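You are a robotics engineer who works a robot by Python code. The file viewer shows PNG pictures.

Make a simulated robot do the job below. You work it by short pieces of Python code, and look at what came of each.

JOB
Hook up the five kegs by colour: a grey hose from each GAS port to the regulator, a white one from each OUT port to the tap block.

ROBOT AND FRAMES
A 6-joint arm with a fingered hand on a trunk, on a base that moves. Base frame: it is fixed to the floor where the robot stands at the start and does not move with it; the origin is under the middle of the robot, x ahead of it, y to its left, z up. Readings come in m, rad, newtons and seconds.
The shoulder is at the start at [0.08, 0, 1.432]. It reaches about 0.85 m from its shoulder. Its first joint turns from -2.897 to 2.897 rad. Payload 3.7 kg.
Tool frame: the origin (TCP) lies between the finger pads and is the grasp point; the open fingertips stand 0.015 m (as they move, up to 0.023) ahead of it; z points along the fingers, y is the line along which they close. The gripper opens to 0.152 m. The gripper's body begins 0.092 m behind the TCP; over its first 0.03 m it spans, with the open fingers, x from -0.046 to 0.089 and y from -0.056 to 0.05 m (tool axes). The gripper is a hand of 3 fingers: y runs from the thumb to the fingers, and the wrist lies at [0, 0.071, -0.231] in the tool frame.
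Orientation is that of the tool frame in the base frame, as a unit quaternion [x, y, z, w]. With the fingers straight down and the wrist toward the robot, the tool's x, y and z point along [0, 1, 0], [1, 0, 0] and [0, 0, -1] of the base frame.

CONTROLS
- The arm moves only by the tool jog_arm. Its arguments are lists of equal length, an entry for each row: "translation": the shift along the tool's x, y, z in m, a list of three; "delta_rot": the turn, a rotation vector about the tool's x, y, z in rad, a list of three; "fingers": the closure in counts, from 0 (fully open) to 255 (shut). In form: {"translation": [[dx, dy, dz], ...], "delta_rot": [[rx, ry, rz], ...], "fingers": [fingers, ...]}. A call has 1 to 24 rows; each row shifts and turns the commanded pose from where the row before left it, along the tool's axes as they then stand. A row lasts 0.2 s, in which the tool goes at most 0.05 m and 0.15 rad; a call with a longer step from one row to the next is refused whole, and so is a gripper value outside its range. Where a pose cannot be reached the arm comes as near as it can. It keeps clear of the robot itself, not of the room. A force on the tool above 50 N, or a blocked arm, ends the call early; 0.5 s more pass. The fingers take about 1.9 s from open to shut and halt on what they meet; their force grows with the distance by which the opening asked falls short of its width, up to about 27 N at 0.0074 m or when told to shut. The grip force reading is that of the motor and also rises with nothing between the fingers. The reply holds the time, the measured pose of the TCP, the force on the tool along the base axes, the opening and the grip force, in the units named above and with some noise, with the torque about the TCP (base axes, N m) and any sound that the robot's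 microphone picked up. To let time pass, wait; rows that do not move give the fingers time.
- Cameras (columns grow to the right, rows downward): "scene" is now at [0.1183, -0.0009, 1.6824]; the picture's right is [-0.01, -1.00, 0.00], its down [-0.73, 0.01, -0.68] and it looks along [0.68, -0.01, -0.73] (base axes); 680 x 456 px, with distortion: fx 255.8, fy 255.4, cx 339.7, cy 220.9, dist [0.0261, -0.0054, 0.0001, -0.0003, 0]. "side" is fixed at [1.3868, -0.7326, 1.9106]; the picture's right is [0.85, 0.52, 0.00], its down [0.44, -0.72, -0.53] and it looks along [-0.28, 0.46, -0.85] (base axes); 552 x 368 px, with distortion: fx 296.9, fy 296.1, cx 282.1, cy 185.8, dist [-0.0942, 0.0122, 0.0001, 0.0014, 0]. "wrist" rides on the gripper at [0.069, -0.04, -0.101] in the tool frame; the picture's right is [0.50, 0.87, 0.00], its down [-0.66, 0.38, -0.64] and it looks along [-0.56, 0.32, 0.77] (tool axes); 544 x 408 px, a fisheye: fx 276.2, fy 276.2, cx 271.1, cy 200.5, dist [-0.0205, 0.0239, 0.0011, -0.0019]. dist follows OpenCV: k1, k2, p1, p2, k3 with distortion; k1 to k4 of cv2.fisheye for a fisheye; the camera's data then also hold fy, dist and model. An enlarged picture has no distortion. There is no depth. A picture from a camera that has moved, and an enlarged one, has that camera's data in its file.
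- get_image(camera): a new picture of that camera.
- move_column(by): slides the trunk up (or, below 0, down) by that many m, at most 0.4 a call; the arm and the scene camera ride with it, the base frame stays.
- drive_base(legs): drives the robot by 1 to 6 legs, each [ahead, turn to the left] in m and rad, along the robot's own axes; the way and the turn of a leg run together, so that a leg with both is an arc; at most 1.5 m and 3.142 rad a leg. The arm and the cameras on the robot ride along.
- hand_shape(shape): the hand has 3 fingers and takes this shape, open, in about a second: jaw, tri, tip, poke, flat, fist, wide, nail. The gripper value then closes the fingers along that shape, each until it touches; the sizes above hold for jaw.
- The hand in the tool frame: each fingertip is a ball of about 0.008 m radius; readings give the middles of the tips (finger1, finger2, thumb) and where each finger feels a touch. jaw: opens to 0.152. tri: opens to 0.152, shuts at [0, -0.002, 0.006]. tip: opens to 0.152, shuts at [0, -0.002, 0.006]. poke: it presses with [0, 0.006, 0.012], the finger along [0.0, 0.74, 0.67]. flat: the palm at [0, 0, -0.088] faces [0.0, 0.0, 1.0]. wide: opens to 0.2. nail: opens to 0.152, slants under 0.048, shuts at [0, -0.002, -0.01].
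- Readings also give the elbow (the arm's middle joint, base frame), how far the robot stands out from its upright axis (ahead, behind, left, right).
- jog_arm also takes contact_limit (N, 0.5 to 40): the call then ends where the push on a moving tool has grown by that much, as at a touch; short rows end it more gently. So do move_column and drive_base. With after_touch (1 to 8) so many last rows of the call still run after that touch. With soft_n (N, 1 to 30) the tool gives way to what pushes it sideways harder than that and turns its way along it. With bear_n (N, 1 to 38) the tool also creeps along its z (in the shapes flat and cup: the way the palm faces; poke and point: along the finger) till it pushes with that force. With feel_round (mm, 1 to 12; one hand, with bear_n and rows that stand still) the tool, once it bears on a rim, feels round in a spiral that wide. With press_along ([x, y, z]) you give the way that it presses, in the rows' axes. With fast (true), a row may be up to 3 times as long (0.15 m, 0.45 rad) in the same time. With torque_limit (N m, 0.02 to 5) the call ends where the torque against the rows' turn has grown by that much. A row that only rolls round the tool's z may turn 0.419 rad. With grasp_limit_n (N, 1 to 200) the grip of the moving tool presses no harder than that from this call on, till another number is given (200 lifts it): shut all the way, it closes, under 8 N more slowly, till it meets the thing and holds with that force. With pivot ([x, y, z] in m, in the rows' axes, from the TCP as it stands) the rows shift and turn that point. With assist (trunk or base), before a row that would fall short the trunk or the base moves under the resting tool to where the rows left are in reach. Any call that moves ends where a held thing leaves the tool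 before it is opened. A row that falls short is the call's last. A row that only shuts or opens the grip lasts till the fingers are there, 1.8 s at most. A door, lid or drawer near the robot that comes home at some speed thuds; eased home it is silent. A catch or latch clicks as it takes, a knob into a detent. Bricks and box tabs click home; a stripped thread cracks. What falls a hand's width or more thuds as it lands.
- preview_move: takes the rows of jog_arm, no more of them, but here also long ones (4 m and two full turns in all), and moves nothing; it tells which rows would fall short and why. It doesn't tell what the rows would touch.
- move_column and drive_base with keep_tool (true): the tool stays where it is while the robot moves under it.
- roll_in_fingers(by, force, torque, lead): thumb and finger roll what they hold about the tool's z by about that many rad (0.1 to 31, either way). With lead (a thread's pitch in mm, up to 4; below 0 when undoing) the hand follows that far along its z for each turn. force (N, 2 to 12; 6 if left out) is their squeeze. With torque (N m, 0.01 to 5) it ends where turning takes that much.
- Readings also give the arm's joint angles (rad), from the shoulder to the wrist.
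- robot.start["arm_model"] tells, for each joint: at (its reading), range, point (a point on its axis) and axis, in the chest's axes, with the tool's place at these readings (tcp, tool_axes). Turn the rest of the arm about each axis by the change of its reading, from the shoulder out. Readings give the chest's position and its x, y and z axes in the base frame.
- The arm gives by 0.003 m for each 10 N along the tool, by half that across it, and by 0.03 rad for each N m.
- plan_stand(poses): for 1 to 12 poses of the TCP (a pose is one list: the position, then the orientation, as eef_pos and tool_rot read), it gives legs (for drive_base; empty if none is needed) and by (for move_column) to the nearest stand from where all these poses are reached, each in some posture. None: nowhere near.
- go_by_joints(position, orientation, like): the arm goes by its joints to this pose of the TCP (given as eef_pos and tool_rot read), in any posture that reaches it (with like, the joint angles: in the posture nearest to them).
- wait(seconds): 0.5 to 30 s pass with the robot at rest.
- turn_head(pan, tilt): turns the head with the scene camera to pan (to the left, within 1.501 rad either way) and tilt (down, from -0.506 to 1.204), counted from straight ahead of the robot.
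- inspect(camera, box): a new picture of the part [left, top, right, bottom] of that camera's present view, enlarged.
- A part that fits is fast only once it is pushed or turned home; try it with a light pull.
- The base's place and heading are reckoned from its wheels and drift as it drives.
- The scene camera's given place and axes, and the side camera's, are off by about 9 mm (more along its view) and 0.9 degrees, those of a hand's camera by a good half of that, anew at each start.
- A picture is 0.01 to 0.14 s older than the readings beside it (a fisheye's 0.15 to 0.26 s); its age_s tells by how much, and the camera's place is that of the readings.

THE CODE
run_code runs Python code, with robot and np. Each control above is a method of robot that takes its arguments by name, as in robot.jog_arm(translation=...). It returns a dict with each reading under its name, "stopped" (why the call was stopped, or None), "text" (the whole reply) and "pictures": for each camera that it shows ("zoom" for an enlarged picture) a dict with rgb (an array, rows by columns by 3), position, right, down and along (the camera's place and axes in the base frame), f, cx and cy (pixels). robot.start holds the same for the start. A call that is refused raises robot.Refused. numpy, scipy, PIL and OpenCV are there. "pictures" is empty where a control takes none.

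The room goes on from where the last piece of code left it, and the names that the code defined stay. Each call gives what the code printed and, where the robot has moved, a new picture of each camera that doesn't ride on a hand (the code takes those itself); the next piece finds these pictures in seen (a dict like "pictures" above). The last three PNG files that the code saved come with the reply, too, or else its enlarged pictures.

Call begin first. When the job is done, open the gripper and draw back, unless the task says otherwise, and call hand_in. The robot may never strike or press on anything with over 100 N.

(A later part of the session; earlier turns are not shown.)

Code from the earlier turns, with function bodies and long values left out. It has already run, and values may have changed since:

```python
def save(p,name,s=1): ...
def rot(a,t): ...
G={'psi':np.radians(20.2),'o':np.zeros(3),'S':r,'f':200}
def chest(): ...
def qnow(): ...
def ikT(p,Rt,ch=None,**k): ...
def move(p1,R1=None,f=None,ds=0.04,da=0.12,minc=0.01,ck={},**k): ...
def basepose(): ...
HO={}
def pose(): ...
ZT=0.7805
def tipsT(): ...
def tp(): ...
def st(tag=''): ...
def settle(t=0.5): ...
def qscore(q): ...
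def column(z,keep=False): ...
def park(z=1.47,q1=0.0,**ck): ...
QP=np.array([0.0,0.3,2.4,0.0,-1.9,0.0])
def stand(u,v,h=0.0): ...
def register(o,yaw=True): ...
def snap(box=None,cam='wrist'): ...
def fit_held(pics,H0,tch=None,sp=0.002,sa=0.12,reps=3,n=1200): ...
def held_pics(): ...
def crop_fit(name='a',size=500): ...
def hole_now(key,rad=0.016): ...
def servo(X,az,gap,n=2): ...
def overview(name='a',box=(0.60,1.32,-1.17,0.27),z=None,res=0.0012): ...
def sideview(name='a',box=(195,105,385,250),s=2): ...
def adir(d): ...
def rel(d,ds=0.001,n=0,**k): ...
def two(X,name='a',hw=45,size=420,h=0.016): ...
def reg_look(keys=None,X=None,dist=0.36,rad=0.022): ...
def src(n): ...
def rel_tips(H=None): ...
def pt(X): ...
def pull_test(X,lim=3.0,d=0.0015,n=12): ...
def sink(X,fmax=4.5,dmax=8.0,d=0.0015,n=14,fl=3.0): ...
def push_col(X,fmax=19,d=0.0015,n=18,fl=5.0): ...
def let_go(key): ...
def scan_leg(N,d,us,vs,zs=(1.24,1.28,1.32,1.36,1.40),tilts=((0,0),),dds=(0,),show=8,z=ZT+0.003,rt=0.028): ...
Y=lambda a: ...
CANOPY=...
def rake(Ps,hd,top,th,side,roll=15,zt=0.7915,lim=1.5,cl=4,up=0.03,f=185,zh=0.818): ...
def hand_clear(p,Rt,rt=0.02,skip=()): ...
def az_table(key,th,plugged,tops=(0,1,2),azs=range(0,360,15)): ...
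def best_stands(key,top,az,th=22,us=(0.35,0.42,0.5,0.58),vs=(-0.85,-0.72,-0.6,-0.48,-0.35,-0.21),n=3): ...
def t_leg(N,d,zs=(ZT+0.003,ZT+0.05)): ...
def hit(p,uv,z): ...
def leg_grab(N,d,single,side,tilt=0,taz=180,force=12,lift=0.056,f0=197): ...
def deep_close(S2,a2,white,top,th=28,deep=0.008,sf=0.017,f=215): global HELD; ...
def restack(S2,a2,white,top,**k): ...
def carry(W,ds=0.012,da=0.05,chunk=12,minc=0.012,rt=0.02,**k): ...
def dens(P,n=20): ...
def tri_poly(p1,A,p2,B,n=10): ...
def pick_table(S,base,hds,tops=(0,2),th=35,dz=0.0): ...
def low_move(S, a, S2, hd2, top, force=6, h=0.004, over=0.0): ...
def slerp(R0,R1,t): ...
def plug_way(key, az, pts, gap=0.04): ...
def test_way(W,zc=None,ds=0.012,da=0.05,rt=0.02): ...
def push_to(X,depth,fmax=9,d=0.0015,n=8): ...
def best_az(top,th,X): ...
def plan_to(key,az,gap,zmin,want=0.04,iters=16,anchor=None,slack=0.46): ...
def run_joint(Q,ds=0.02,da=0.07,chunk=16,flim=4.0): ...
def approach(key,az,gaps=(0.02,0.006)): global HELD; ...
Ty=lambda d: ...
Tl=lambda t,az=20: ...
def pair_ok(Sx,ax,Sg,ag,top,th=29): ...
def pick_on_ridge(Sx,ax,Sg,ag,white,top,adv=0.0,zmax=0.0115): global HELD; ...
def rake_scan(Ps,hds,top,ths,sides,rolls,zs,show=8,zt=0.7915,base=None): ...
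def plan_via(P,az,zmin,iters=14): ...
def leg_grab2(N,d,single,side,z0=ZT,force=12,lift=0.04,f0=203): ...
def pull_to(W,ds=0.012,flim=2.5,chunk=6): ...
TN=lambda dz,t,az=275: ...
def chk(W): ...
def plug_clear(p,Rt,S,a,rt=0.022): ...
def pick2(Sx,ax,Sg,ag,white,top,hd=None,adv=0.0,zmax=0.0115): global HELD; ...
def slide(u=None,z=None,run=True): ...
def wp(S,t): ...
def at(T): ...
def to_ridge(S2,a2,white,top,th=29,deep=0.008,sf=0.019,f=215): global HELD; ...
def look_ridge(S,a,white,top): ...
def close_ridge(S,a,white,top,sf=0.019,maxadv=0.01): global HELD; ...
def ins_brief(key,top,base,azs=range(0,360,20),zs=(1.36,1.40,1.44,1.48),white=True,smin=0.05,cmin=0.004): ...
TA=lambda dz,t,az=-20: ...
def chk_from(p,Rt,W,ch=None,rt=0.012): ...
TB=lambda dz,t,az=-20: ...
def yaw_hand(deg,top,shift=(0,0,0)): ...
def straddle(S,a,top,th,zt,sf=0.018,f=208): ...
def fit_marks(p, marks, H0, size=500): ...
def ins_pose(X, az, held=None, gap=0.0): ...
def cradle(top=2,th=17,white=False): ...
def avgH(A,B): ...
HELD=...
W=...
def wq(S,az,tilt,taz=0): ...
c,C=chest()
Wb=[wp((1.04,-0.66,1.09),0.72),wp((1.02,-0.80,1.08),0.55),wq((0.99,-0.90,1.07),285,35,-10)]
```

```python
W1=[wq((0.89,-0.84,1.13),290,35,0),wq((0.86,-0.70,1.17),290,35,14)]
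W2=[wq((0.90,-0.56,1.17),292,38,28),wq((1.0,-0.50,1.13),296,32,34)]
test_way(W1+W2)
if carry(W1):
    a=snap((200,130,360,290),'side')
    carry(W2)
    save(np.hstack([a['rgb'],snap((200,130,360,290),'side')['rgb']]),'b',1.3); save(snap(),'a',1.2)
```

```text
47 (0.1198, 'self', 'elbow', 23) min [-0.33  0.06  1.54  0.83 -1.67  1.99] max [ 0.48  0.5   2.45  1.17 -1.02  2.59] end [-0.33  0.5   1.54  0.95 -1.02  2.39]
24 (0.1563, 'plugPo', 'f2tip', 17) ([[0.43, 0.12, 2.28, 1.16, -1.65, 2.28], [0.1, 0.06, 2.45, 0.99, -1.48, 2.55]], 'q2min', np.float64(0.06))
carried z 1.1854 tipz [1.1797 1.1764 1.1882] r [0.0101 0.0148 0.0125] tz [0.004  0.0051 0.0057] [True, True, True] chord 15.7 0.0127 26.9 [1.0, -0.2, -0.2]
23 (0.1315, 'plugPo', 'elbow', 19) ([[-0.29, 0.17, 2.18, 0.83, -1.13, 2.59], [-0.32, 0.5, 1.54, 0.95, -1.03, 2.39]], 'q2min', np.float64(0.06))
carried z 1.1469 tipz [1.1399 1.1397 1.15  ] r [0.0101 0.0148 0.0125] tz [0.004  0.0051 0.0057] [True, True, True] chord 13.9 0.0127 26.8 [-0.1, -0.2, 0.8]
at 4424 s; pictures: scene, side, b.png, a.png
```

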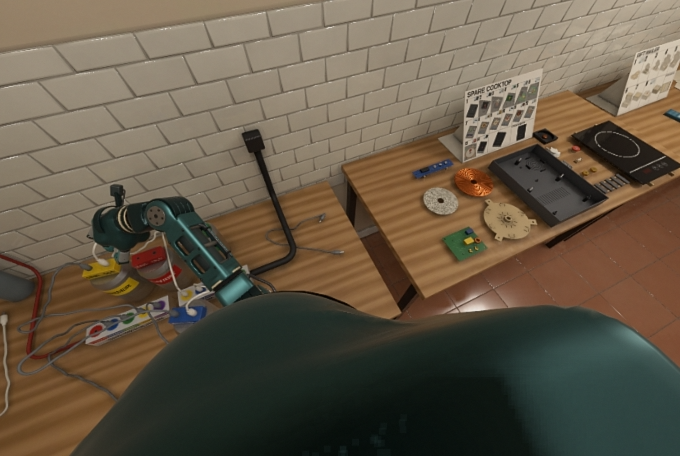

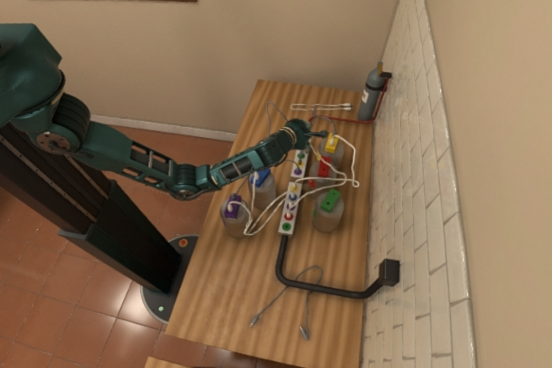

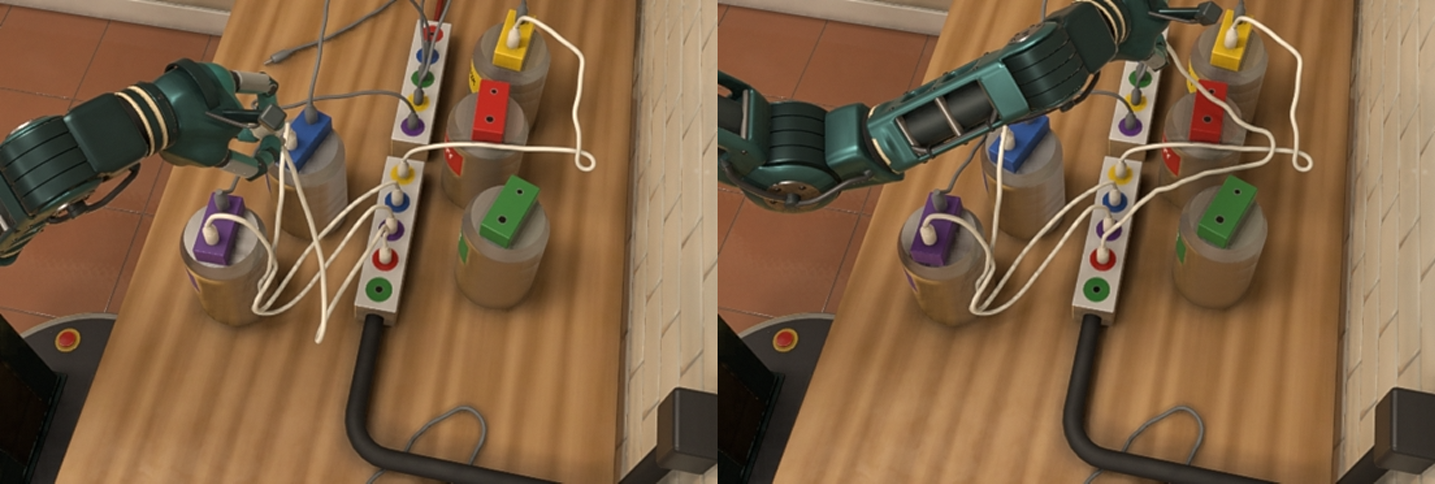

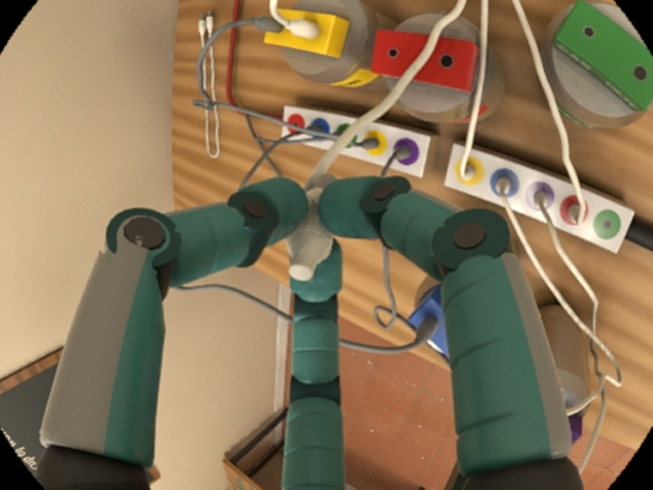

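```python
slide(u=0.575)
W=[wq((1.05,-0.48,1.09),302,15,34),ins_pose(HO['Ro'],np.radians(302),gap=0.045)]
if test_way(W): carry(W,contact_limit=3)
save(snap(),'a',1.3); sideview('b',(260,130,380,240),1.4); X=hole_now('Ro'); hole_now('Rg')
```

```text
slide (0.0978, 'plugPo', 'elbow', 0) [-0.49  0.12  2.14  0.71 -1.08  2.69]
STOPPED stopped in leg 1: the robot was blocked (the scanner: something stands in the base's way); the commanded pose is now the measured one
slid z 1.1472 tipz [1.1402 1.1401 1.1503] r [0.0101 0.0148 0.0125] tz [0.004  0.0051 0.0057] [True, True, True] chord 14.9 0.0127 26.9 [-0.6, 0.7, -0.1]
[ 0.574 -0.836  0.021] [ 0.572 -0.84   1.478] [ 0.0036 -0.0011  0.0004]
13 (0.0439, 'kegR', 'pin', 12) min [-0.48  0.19  1.18  0.72 -1.29  2.61] max [-0.42  0.65  2.07  0.73 -1.12  2.69] end [-0.42  0.65  1.18  0.73 -1.28  2.61]
13 (0.0587, 'kegR', 'f1tip', 12) ([[-0.47, 0.45, 1.67, 0.72, -1.27, 2.68], [-0.42, 0.65, 1.18, 0.73, -1.28, 2.61]], 'q2min', np.float64(0.19))
carried z 1.0544 tipz [1.0481 1.052  1.0509] r [0.0092 0.0154 0.0114] tz [0.0033 0.006  0.0055] [True, True, True] chord 13.8 0.0125 27.2 [0.5, -0.3, -0.5]
hole Ro [ 4.4 -0.5] r 5.26
hole not seen
at 4438 s; pictures: scene, side, a.png, b.png
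```

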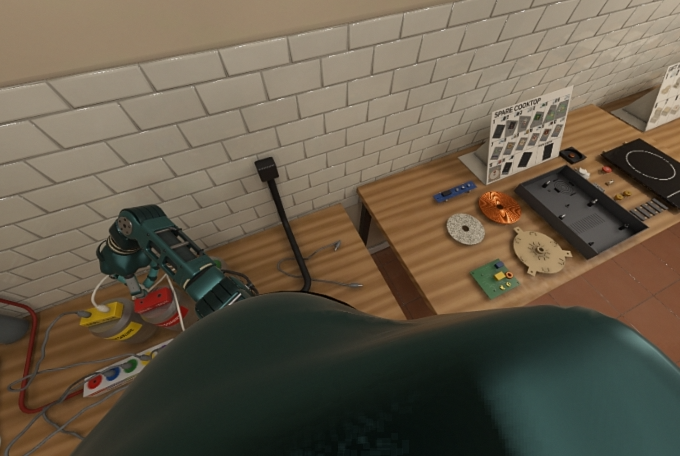

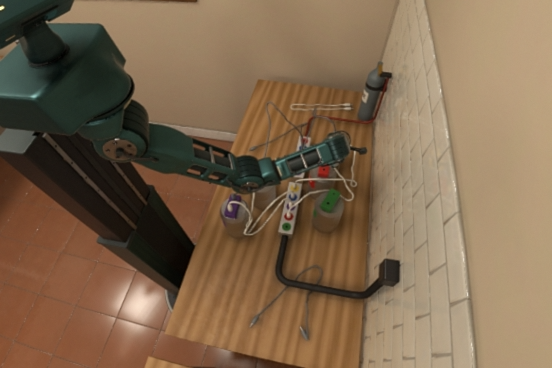

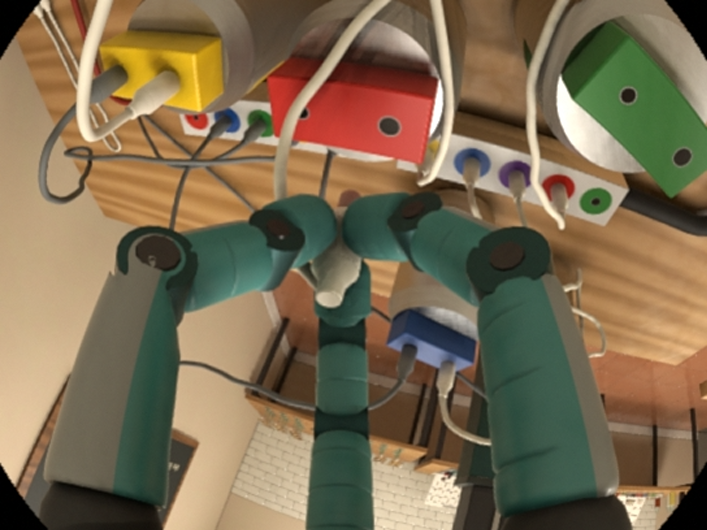

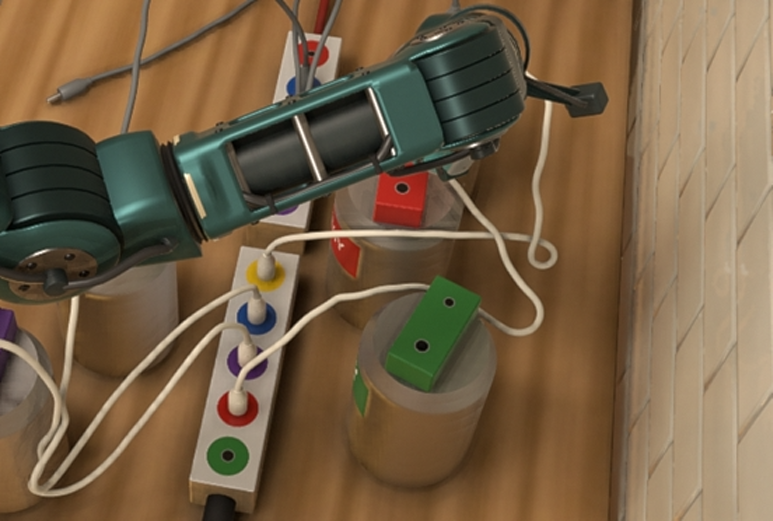

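```python
register({'Ro':X},yaw=False); H=fit_held(held_pics()[:1],HELD,tp(),sa=0.1); rel_tips(H); crop_fit('b',600); HELD=H
servo(HO['Ro'],302,0.018); X=hole_now('Ro'); H=fit_held(held_pics()[:1],HELD,tp(),sa=0.08); rel_tips(H); crop_fit('c',600); print(pt(HO['Ro'])); save(snap(),'a',1.2)
```

```text
registered 1 shift [ 4.4 -0.5] yaw 0.0 res 0.0
held [ 0.   1.4 19.3] [0.193 0.04  0.98 ] th 11.4 score 0.479 off []
tips (behind shoulder, left, up) mm [[14.1, 1.2, 11.3], [15.4, -11.2, -5.6], [14.0, 12.1, -3.7]]
hole Ro [-0.5 -0.6] r 5.21
held [-0.2  1.7 19.7] [0.209 0.041 0.977] th 12.3 score 0.487 off []
tips (behind shoulder, left, up) mm [[14.3, 1.6, 11.6], [15.9, -10.8, -5.3], [14.4, 12.5, -3.4]]
[ 0.7 -0.4 18.6]
at 4441 s; pictures: scene, side, b.png, c.png, a.png
```

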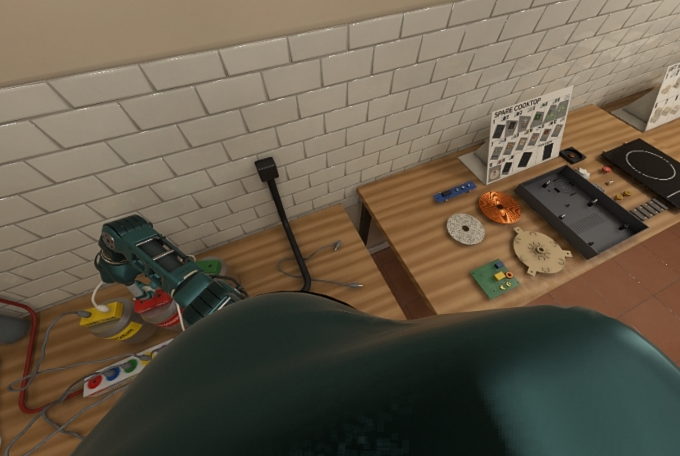

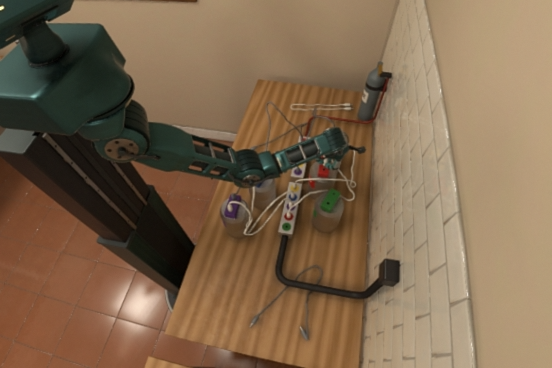

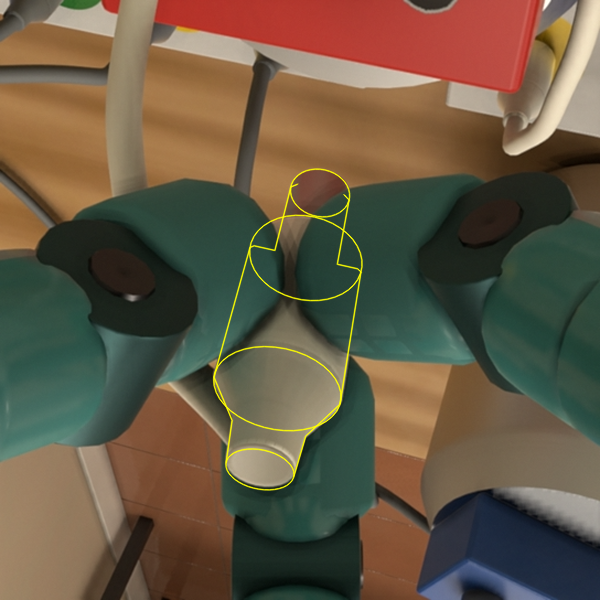

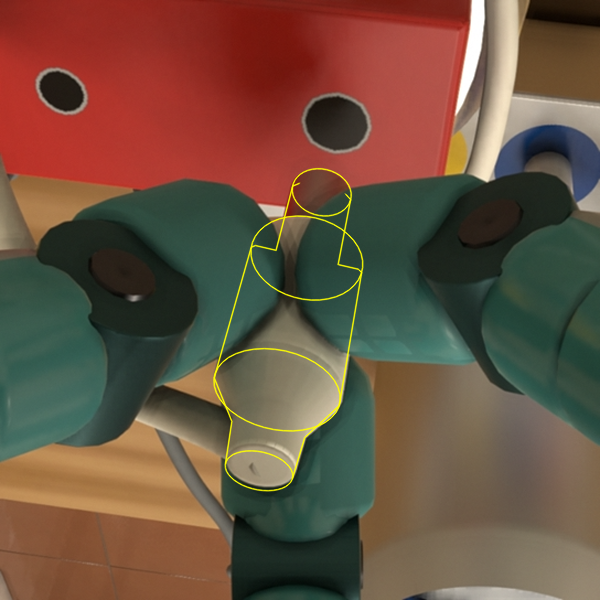

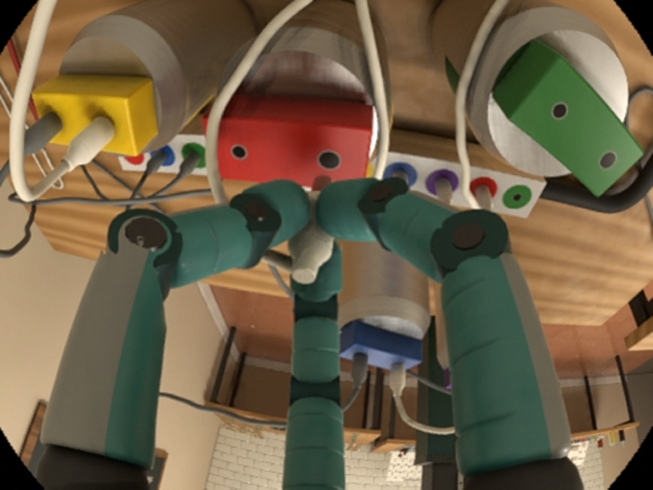

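```python
HELD=avgH(H,HELD); X=HO['Ro']+[-0.0005,-0.0006,0]
print(servo(X,302,0.003),pt(X),qnow().round(2)); im1=two(X,None)
z,F=sink(X,fl=2.2); print(pt(X),F); im2=two(X,None); save(np.hstack([im1,im2[:,:420]]),'a')
```

```text
(array([-0.0001, -0.0007, -0.0004]), 0.002) [0.2 0.7 3.4] [-0.49  0.67  1.05  0.56 -1.18  2.57]
[(0.7, 0.1, 0.5), (-0.5, -0.2, 0.3), (-1.1, 0.5, 0.2), (-1.7, 1.4, 0.3), (-3.4, 0.7, 0.1), (-5.2, 2.7, 0.3), (-5.5, 3.7, 0.1), (-6.2, 3.4, 0.4), (-9.3, 2.9, 0.7)]
[ 1.3  1.2 -9.3] [-0.21 -0.63  2.93]
at 4452 s; pictures: scene, side, a.png
```

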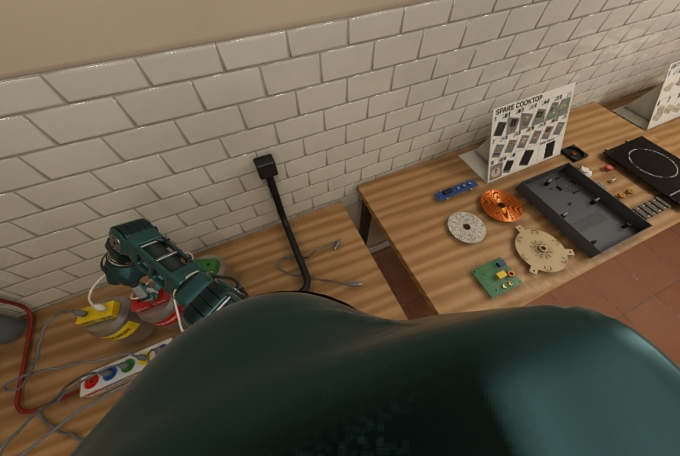

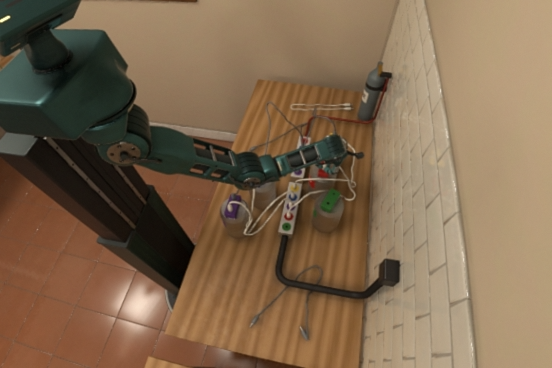

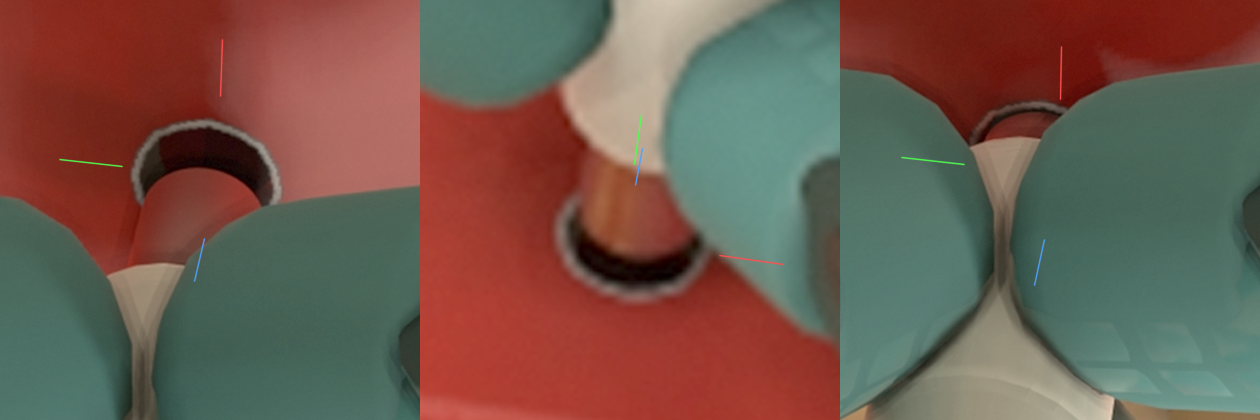

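```python
sn=push_col(X,fmax=18,fl=3.5); st('pushed'); print(tipsT()[:,2]-X[2]); two(X,'a')
if sn:
    pull_test(X,lim=1.2); let_go('Ro'); save(snap(),'b',1.2); sideview('c',(260,130,380,240),1.4)
```

```text
['heard: snap']
[(-9.6, 4.1, 0.4), (-9.7, 5.5, 0.3), (-11.8, 7.6, 0.8), (-11.5, 8.3, 0.2), (-12.2, 10.9, 0.9), (-12.5, 11.5, 0.9), (-12.8, 12.9, 0.8), (-16.6, 10.1, 0.8, 'SNAP'), (-16.7, 11.6, 0.3)]
pushed z 0.9923 tipz [0.9876 0.9888 0.9893] r [0.0098 0.0154 0.0104] tz [0.0029 0.006  0.0035] [True, True, True] chord 15.0 0.0128 26.9 [-0.6, -0.2, 11.8]
[0.01287114 0.01399285 0.01453494]
pull [(-16.3, 10.4), (-16.7, 8.3), (-16.3, 4.6), (-16.3, 3.2), (-16.6, 0.9), (-16.4, -1.7)]
214 z 0.996 tipz [0.9874 0.9935 0.9908] r [0.0202 0.0212 0.0191] tz [0.0048 0.006  0.006 ] [False, False, False] chord None 0.025 0.2 [-0.9, -0.5, 0.2]
off z 1.0338 tipz [1.0233 1.0313 1.0294] r [0.0246 0.0236 0.0254] tz [0.0059 0.0061 0.0055] [False, False, False] chord None 0.0336 0.1 [0.0, 0.3, -0.4]
at 4479 s; pictures: scene, side, a.png, b.png, c.png
```

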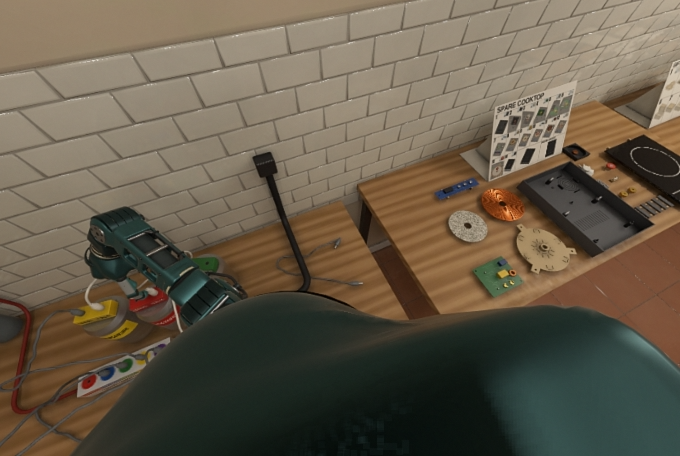

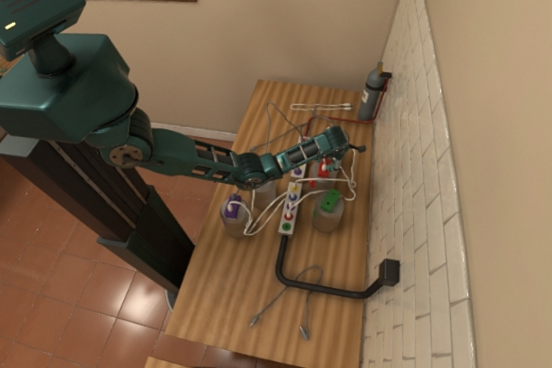

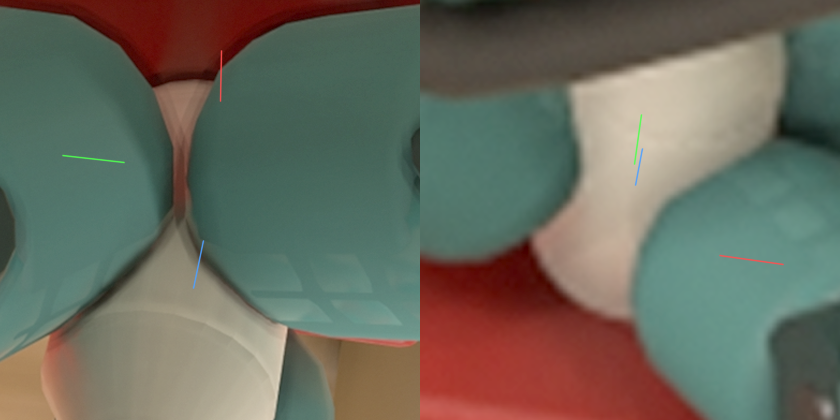

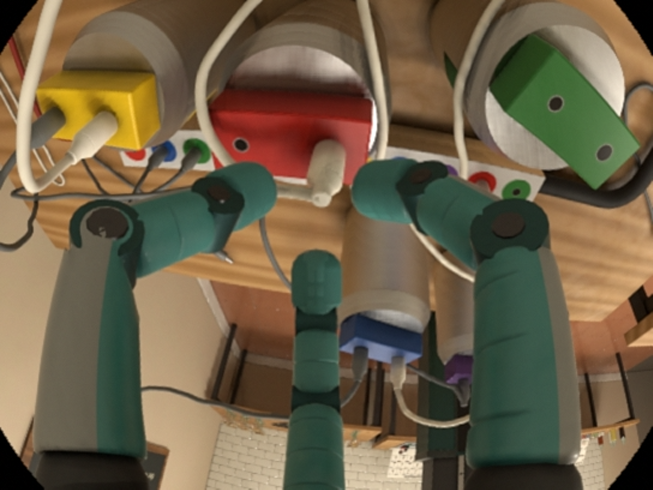

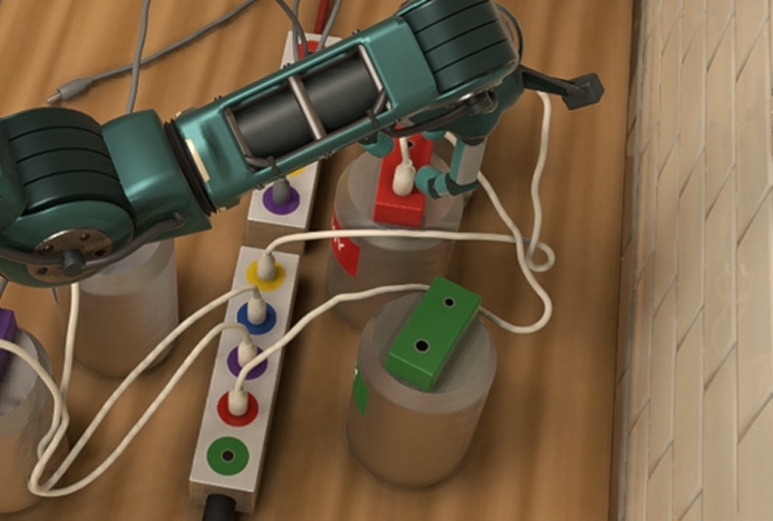

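```python
column(1.48); r=rel([0,0,0.05],0.007,contact_limit=2.5); settle(); st('up'); a=snap()
p0,R0=pose(); move(p0+[-0.04,-0.06,0.06],rot(adir(120),np.radians(-20))@R0,ck={'rt':0.026},ds=0.015,contact_limit=3); settle(); print(qnow().round(2))
save(np.hstack([a['rgb'],snap()['rgb']]),'a',1.3); print(QP)
G['canopy']=False; park(1.48); overview('b'); save(snap(cam='scene'),'c',1.5)
```

```text
up z 1.1042 tipz [1.0938 1.1018 1.0998] r [0.0246 0.0236 0.0254] tz [0.0059 0.0061 0.0055] [False, False, False] chord None 0.0336 0.1 [0.3, 0.1, 1.0]
[-0.4   0.42  2.02  0.59 -1.54  2.72]
[ 0.   0.3  2.4  0.  -1.9  0. ]
at 4492 s; pictures: scene, side, a.png, b.png, c.png
```

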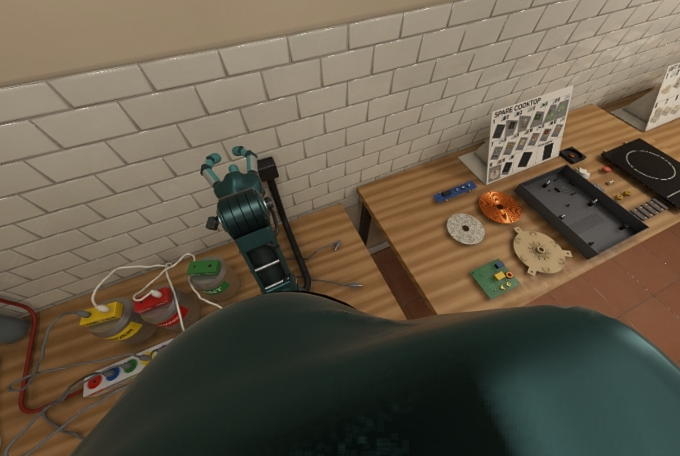

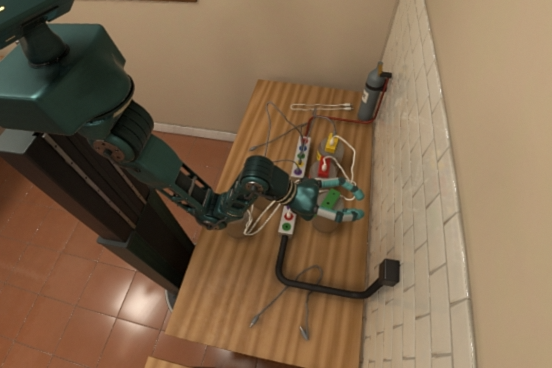

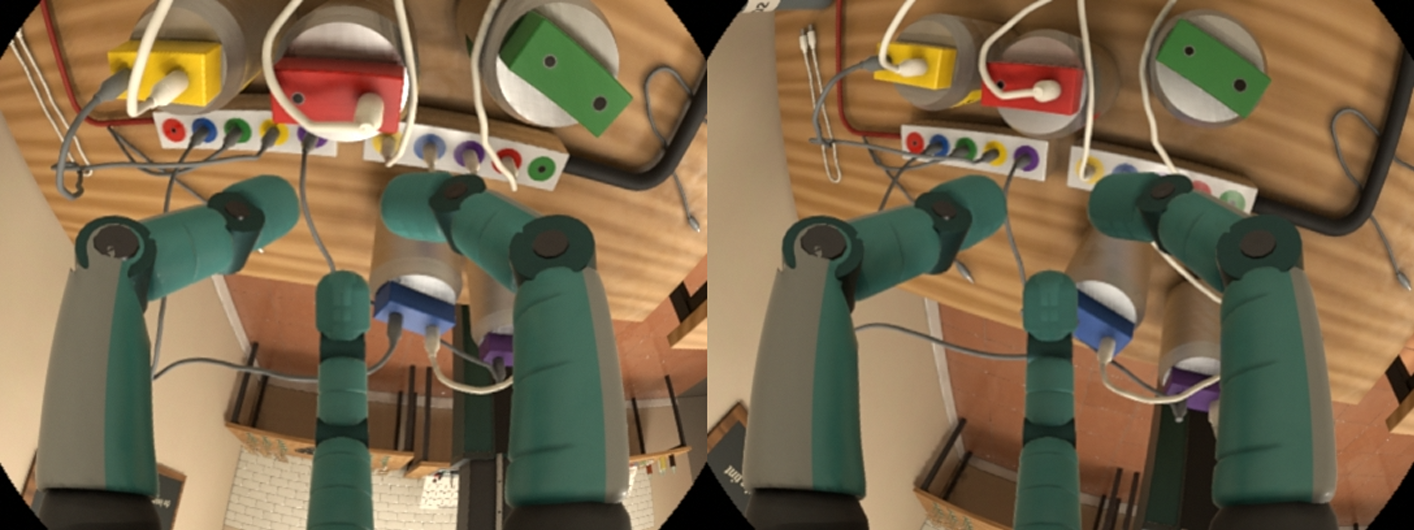

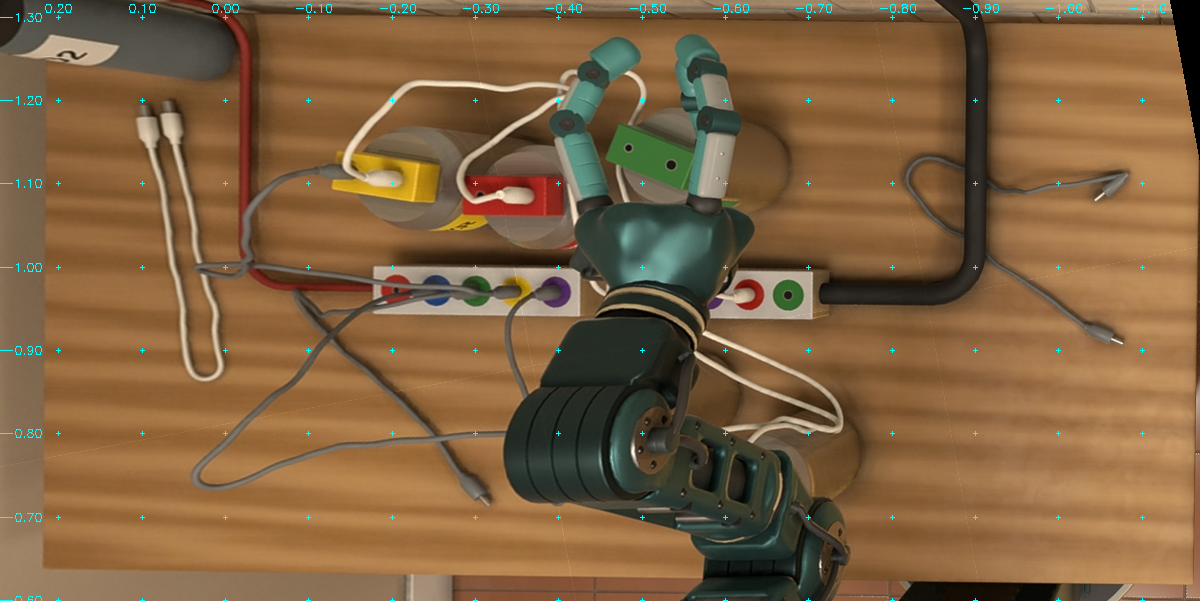

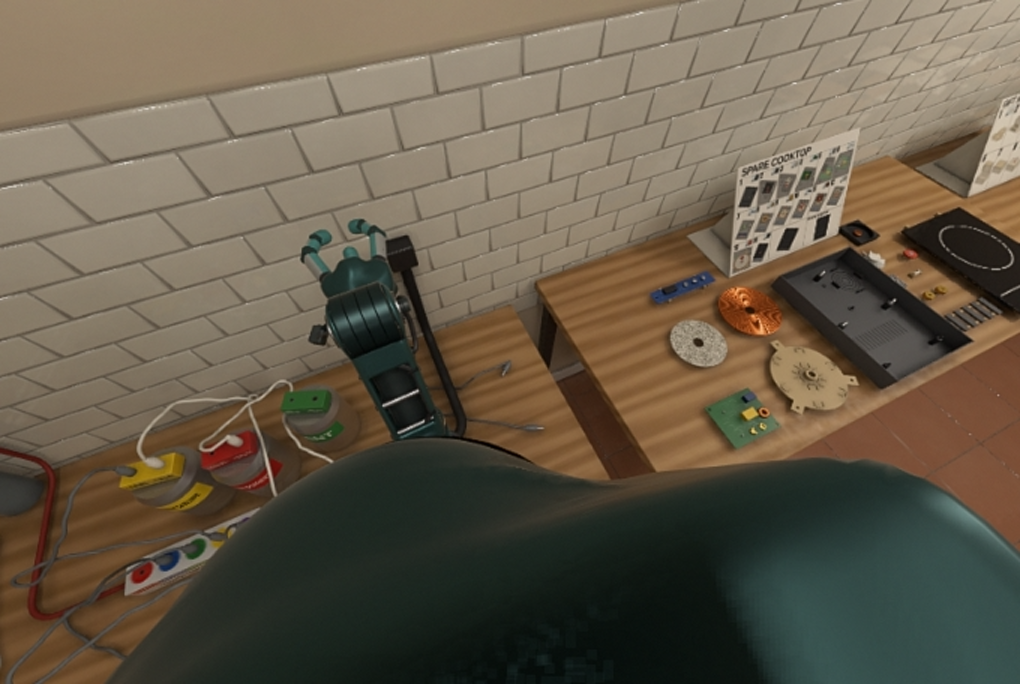

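```python
print({k:HO[k].round(3).tolist() for k in ('regR','Rg','Gg')})
for key,bases in (('regR',((0.35,-0.21),(0.50,-0.21),(0.45,-0.05))),('Rg',((0.575,-0.21),(0.575,-0.05),(0.575,-0.40))),('Gg',((0.575,-0.21),(0.575,-0.40)))):
    for top in (0,2):
        for base in bases: ins_brief(key,top,base,zs=(1.32,1.40,1.48),white=False)
```

```text
{'regR': [0.975, -0.241, 0.83], 'Rg': [1.08, -0.451, 0.975], 'Gg': [1.127, -0.599, 0.975]}
regR top 0 (0.35, -0.21) 140:0.24@1.32 q6=-1.2 c18 | 160:0.45@1.32 q6=-1.6 c11 | 180:0.67@1.32 q6=-1.9 c12 | 200:0.64@1.32 q6=-2.3 c19 | 220:0.18@1.32 q6=-2.8 c27 | 240:0.14@1.40 q6=2.8 c13
regR top 0 (0.5, -0.21) 120:0.14@1.48 q6=-0.6 c29 | 140:0.35@1.48 q6=-0.9 c18 | 160:0.63@1.48 q6=-1.2 c11 | 180:0.71@1.48 q6=-1.5 c12 | 200:0.62@1.40 q6=-2.3 c19 | 220:0.11@1.32 q6=-2.9 c27 | 240:0.35@1.48 q6=2.5 c13 | 320:0.09@1.40 q6=1.6 c10
regR top 0 (0.45, -0.05) 100:0.10@1.40 q6=-0.7 c36 | 120:0.28@1.40 q6=-1.1 c29 | 140:0.53@1.40 q6=-1.4 c18 | 160:0.72@1.40 q6=-1.8 c11 | 180:0.67@1.40 q6=-2.2 c12 | 200:0.17@1.32 q6=-2.8 c19 | 220:0.33@1.48 q6=2.5 c27 | 240:0.51@1.40 q6=2.4 c13
regR top 2 (0.35, -0.21) 40:0.09@1.32 q6=2.4 c19 | 60:0.14@1.32 q6=2.0 c30 | 80:0.19@1.32 q6=1.7 c36 | 100:0.19@1.32 q6=1.4 c36 | 120:0.05@1.32 q6=1.1 c29 | 240:0.10@1.32 q6=-1.2 c13 | 300:0.12@1.32 q6=-2.1 c14 | 320:0.07@1.32 q6=-2.5 c10
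regR top 2 (0.5, -0.21) 40:0.44@1.48 q6=2.3 c19 | 60:0.46@1.48 q6=2.0 c30 | 80:0.47@1.48 q6=1.7 c36 | 100:0.34@1.48 q6=1.3 c36 | 120:0.22@1.48 q6=1.0 c29 | 140:0.12@1.48 q6=0.7 c18 | 160:0.06@1.48 q6=0.3 c11 | 200:0.08@1.48 q6=-0.5 c19 | 220:0.16@1.48 q6=-0.8 c27 | 240:0.27@1.48 q6=-1.2 c13 | 300:0.45@1.48 q6=-2.1 c14 | 320:0.43@1.48 q6=-2.5 c10
regR top 2 (0.45, -0.05) 40:0.32@1.40 q6=2.0 c19 | 60:0.35@1.40 q6=1.7 c30 | 80:0.24@1.40 q6=1.4 c36 | 100:0.11@1.40 q6=1.1 c36 | 140:0.06@1.48 q6=0.3 c18 | 160:0.07@1.48 q6=-0.1 c11 | 220:0.15@1.40 q6=-1.2 c27 | 240:0.29@1.40 q6=-1.5 c13 | 300:0.37@1.32 q6=-2.5 c14 | 320:0.15@1.40 q6=-2.8 c10
Rg top 0 (0.575, -0.21) 120:0.23@1.48 q6=-1.4 c29 | 140:0.47@1.48 q6=-1.7 c18 | 160:0.70@1.48 q6=-2.0 c11 | 180:0.49@1.48 q6=-2.5 c12 | 200:0.11@1.32 q6=-2.9 c19 | 220:0.11@1.48 q6=2.8 c29 | 240:0.46@1.48 q6=2.5 c13
Rg top 0 (0.575, -0.05) 100:0.21@1.40 q6=-1.3 c15 | 120:0.40@1.40 q6=-1.7 c29 | 140:0.59@1.40 q6=-2.0 c18 | 160:0.59@1.40 q6=-2.4 c11 | 180:0.20@1.32 q6=-2.8 c12 | 220:0.32@1.40 q6=2.6 c29 | 240:0.30@1.32 q6=2.4 c13
Rg top 0 (0.575, -0.4) 140:0.10@1.48 q6=-1.4 c18 | 160:0.36@1.48 q6=-1.7 c11 | 180:0.56@1.48 q6=-2.0 c12 | 200:0.52@1.48 q6=-2.4 c19 | 220:0.15@1.32 q6=-2.9 c29 | 240:0.05@1.48 q6=2.9 c13 | 300:0.16@1.48 q6=2.0 c14
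Rg top 2 (0.575, -0.21) 0:0.34@1.48 q6=2.6 c11 | 20:0.37@1.48 q6=2.3 c12 | 40:0.26@1.48 q6=2.0 c19 | 60:0.13@1.48 q6=1.7 c12 | 240:0.13@1.48 q6=-1.7 c13 | 300:0.35@1.48 q6=-2.6 c14
Rg top 2 (0.575, -0.05) 0:0.06@1.32 q6=2.4 c11 | 20:0.12@1.32 q6=2.1 c12 | 40:0.15@1.32 q6=1.8 c19 | 60:0.07@1.40 q6=1.4 c12 | 200:0.10@1.40 q6=-1.2 c19 | 220:0.05@1.32 q6=-1.6 c29 | 240:0.16@1.32 q6=-1.9 c13
Rg top 2 (0.575, -0.4) 20:0.27@1.48 q6=2.7 c12 | 40:0.23@1.48 q6=2.4 c19 | 60:0.13@1.48 q6=2.1 c12 | 300:0.20@1.48 q6=-2.3 c14 | 320:0.28@1.48 q6=-2.6 c28 | 340:0.06@1.48 q6=-2.9 c18
Gg top 0 (0.575, -0.21) 100:0.14@1.32 q6=-1.3 c27 | 120:0.38@1.40 q6=-1.5 c21 | 140:0.55@1.40 q6=-1.9 c37 | 160:0.63@1.40 q6=-2.3 c43 | 180:0.29@1.48 q6=-2.7 c40 | 220:0.30@1.40 q6=2.6 c25 | 240:0.15@1.32 q6=2.4 c23
Gg top 0 (0.575, -0.4) 120:0.19@1.48 q6=-1.2 c21 | 140:0.42@1.48 q6=-1.6 c37 | 160:0.66@1.48 q6=-1.9 c43 | 180:0.65@1.48 q6=-2.3 c40 | 200:0.19@1.40 q6=-2.8 c32 | 240:0.37@1.48 q6=2.6 c23 | 260:0.39@1.48 q6=2.2 c23 | 280:0.23@1.40 q6=2.1 c26
Gg top 2 (0.575, -0.21) 
Gg top 2 (0.575, -0.4) 0:0.24@1.48 q6=2.7 c40 | 20:0.32@1.48 q6=2.4 c38 | 40:0.35@1.48 q6=2.1 c40 | 60:0.25@1.48 q6=1.8 c43 | 80:0.11@1.48 q6=1.4 c43 | 240:0.15@1.48 q6=-1.5 c23 | 260:0.29@1.48 q6=-1.9 c23 | 280:0.34@1.48 q6=-2.2 c26 | 300:0.32@1.48 q6=-2.5 c34 | 320:0.15@1.48 q6=-2.8 c41
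at 4492 s; pictures: none, as the robot has not moved
```

```python
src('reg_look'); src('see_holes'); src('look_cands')
CANOPY['w1']=(np.array([1.03,-0.60,0.90]),np.array([1.22,-0.42,1.03]))
stand(0.42,-0.05); save(snap(cam='scene'),'a',1.5); print(chest())
res=scan_leg(np.array([0.866,0.028,ZT]),278,(0.30,0.36,0.42),(-0.05,),zs=(1.36,1.40,1.44,1.48),show=12)
```

```text
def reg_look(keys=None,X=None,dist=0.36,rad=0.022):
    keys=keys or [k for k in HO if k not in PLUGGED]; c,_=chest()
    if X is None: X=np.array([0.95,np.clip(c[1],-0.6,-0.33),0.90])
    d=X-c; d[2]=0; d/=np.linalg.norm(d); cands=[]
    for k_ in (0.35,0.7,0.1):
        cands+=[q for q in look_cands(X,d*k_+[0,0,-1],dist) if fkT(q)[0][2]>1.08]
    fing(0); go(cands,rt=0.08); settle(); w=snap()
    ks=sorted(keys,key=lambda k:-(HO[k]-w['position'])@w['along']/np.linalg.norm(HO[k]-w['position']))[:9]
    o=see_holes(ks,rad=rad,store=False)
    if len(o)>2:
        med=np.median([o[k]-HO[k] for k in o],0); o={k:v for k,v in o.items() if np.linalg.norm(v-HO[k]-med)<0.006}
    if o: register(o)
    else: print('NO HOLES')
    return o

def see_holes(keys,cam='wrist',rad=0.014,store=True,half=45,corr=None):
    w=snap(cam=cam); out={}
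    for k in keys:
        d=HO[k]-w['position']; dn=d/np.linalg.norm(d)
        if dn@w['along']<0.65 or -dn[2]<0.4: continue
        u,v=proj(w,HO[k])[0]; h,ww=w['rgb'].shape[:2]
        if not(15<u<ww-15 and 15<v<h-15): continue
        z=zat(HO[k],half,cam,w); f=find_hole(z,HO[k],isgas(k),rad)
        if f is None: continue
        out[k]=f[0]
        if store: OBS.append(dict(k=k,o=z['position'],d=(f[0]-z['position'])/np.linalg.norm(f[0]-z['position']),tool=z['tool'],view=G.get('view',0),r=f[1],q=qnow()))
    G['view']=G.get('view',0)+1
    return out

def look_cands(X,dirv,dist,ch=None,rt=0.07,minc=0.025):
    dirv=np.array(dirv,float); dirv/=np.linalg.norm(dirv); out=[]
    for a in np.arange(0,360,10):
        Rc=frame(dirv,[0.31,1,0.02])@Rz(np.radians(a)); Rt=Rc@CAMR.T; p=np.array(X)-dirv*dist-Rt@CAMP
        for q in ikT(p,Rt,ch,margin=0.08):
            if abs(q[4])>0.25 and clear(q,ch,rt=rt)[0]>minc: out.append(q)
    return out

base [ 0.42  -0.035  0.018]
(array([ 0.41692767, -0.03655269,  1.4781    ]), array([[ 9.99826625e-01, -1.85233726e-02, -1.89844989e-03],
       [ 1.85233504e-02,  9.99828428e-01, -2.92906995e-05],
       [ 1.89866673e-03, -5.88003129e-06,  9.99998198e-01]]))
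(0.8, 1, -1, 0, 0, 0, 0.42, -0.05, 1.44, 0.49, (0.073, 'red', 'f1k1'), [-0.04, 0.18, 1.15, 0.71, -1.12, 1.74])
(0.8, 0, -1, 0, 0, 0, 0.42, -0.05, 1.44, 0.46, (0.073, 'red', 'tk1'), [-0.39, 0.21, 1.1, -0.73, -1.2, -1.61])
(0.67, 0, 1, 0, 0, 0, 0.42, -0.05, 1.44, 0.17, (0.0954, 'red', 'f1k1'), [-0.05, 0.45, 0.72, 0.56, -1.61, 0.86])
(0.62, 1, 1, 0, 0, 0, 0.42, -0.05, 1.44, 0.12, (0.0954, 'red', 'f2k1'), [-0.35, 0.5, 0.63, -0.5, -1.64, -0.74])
at 4509 s; pictures: scene, side, a.png
```

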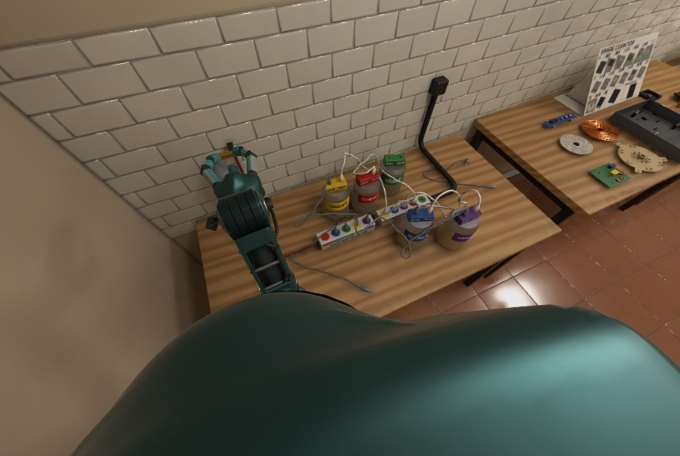

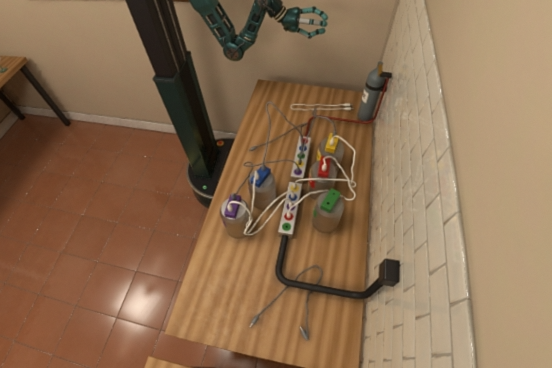

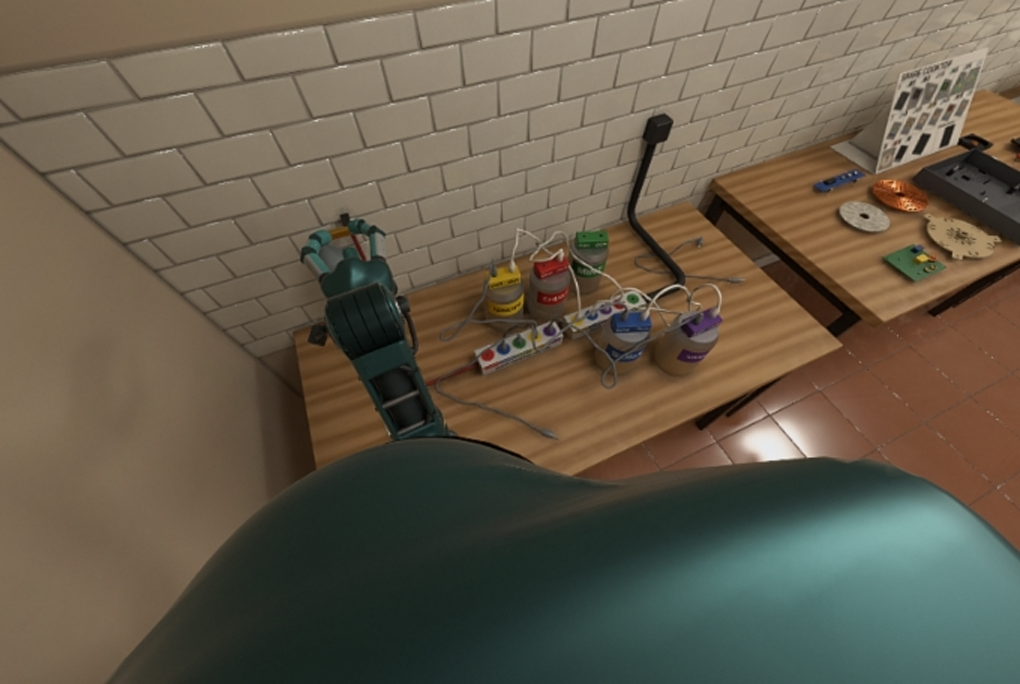

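```python
G['canopy']=True
try: o=reg_look(keys=['regR','Rg','Gg','Go','tapG'],X=np.array([0.95,-0.28,0.88]),dist=0.42)
finally: G['canopy']=False
print(o.keys()); G['wL']=snap(); save(G['wL'],'a',1.8); G['sL']=snap((235,85,345,195),'side'); save(G['sL'],'b',1.5); print(G['wL']['position'],basepose())
```

```text
registered 2 shift [ 3.7 15.4] yaw 0.0 res 0.9
dict_keys(['regR', 'Rg'])
[ 0.90978499 -0.28114956  1.28458966] [ 0.41656381 -0.04997014  0.01757575]
at 4518 s; pictures: scene, side, a.png, b.png
```

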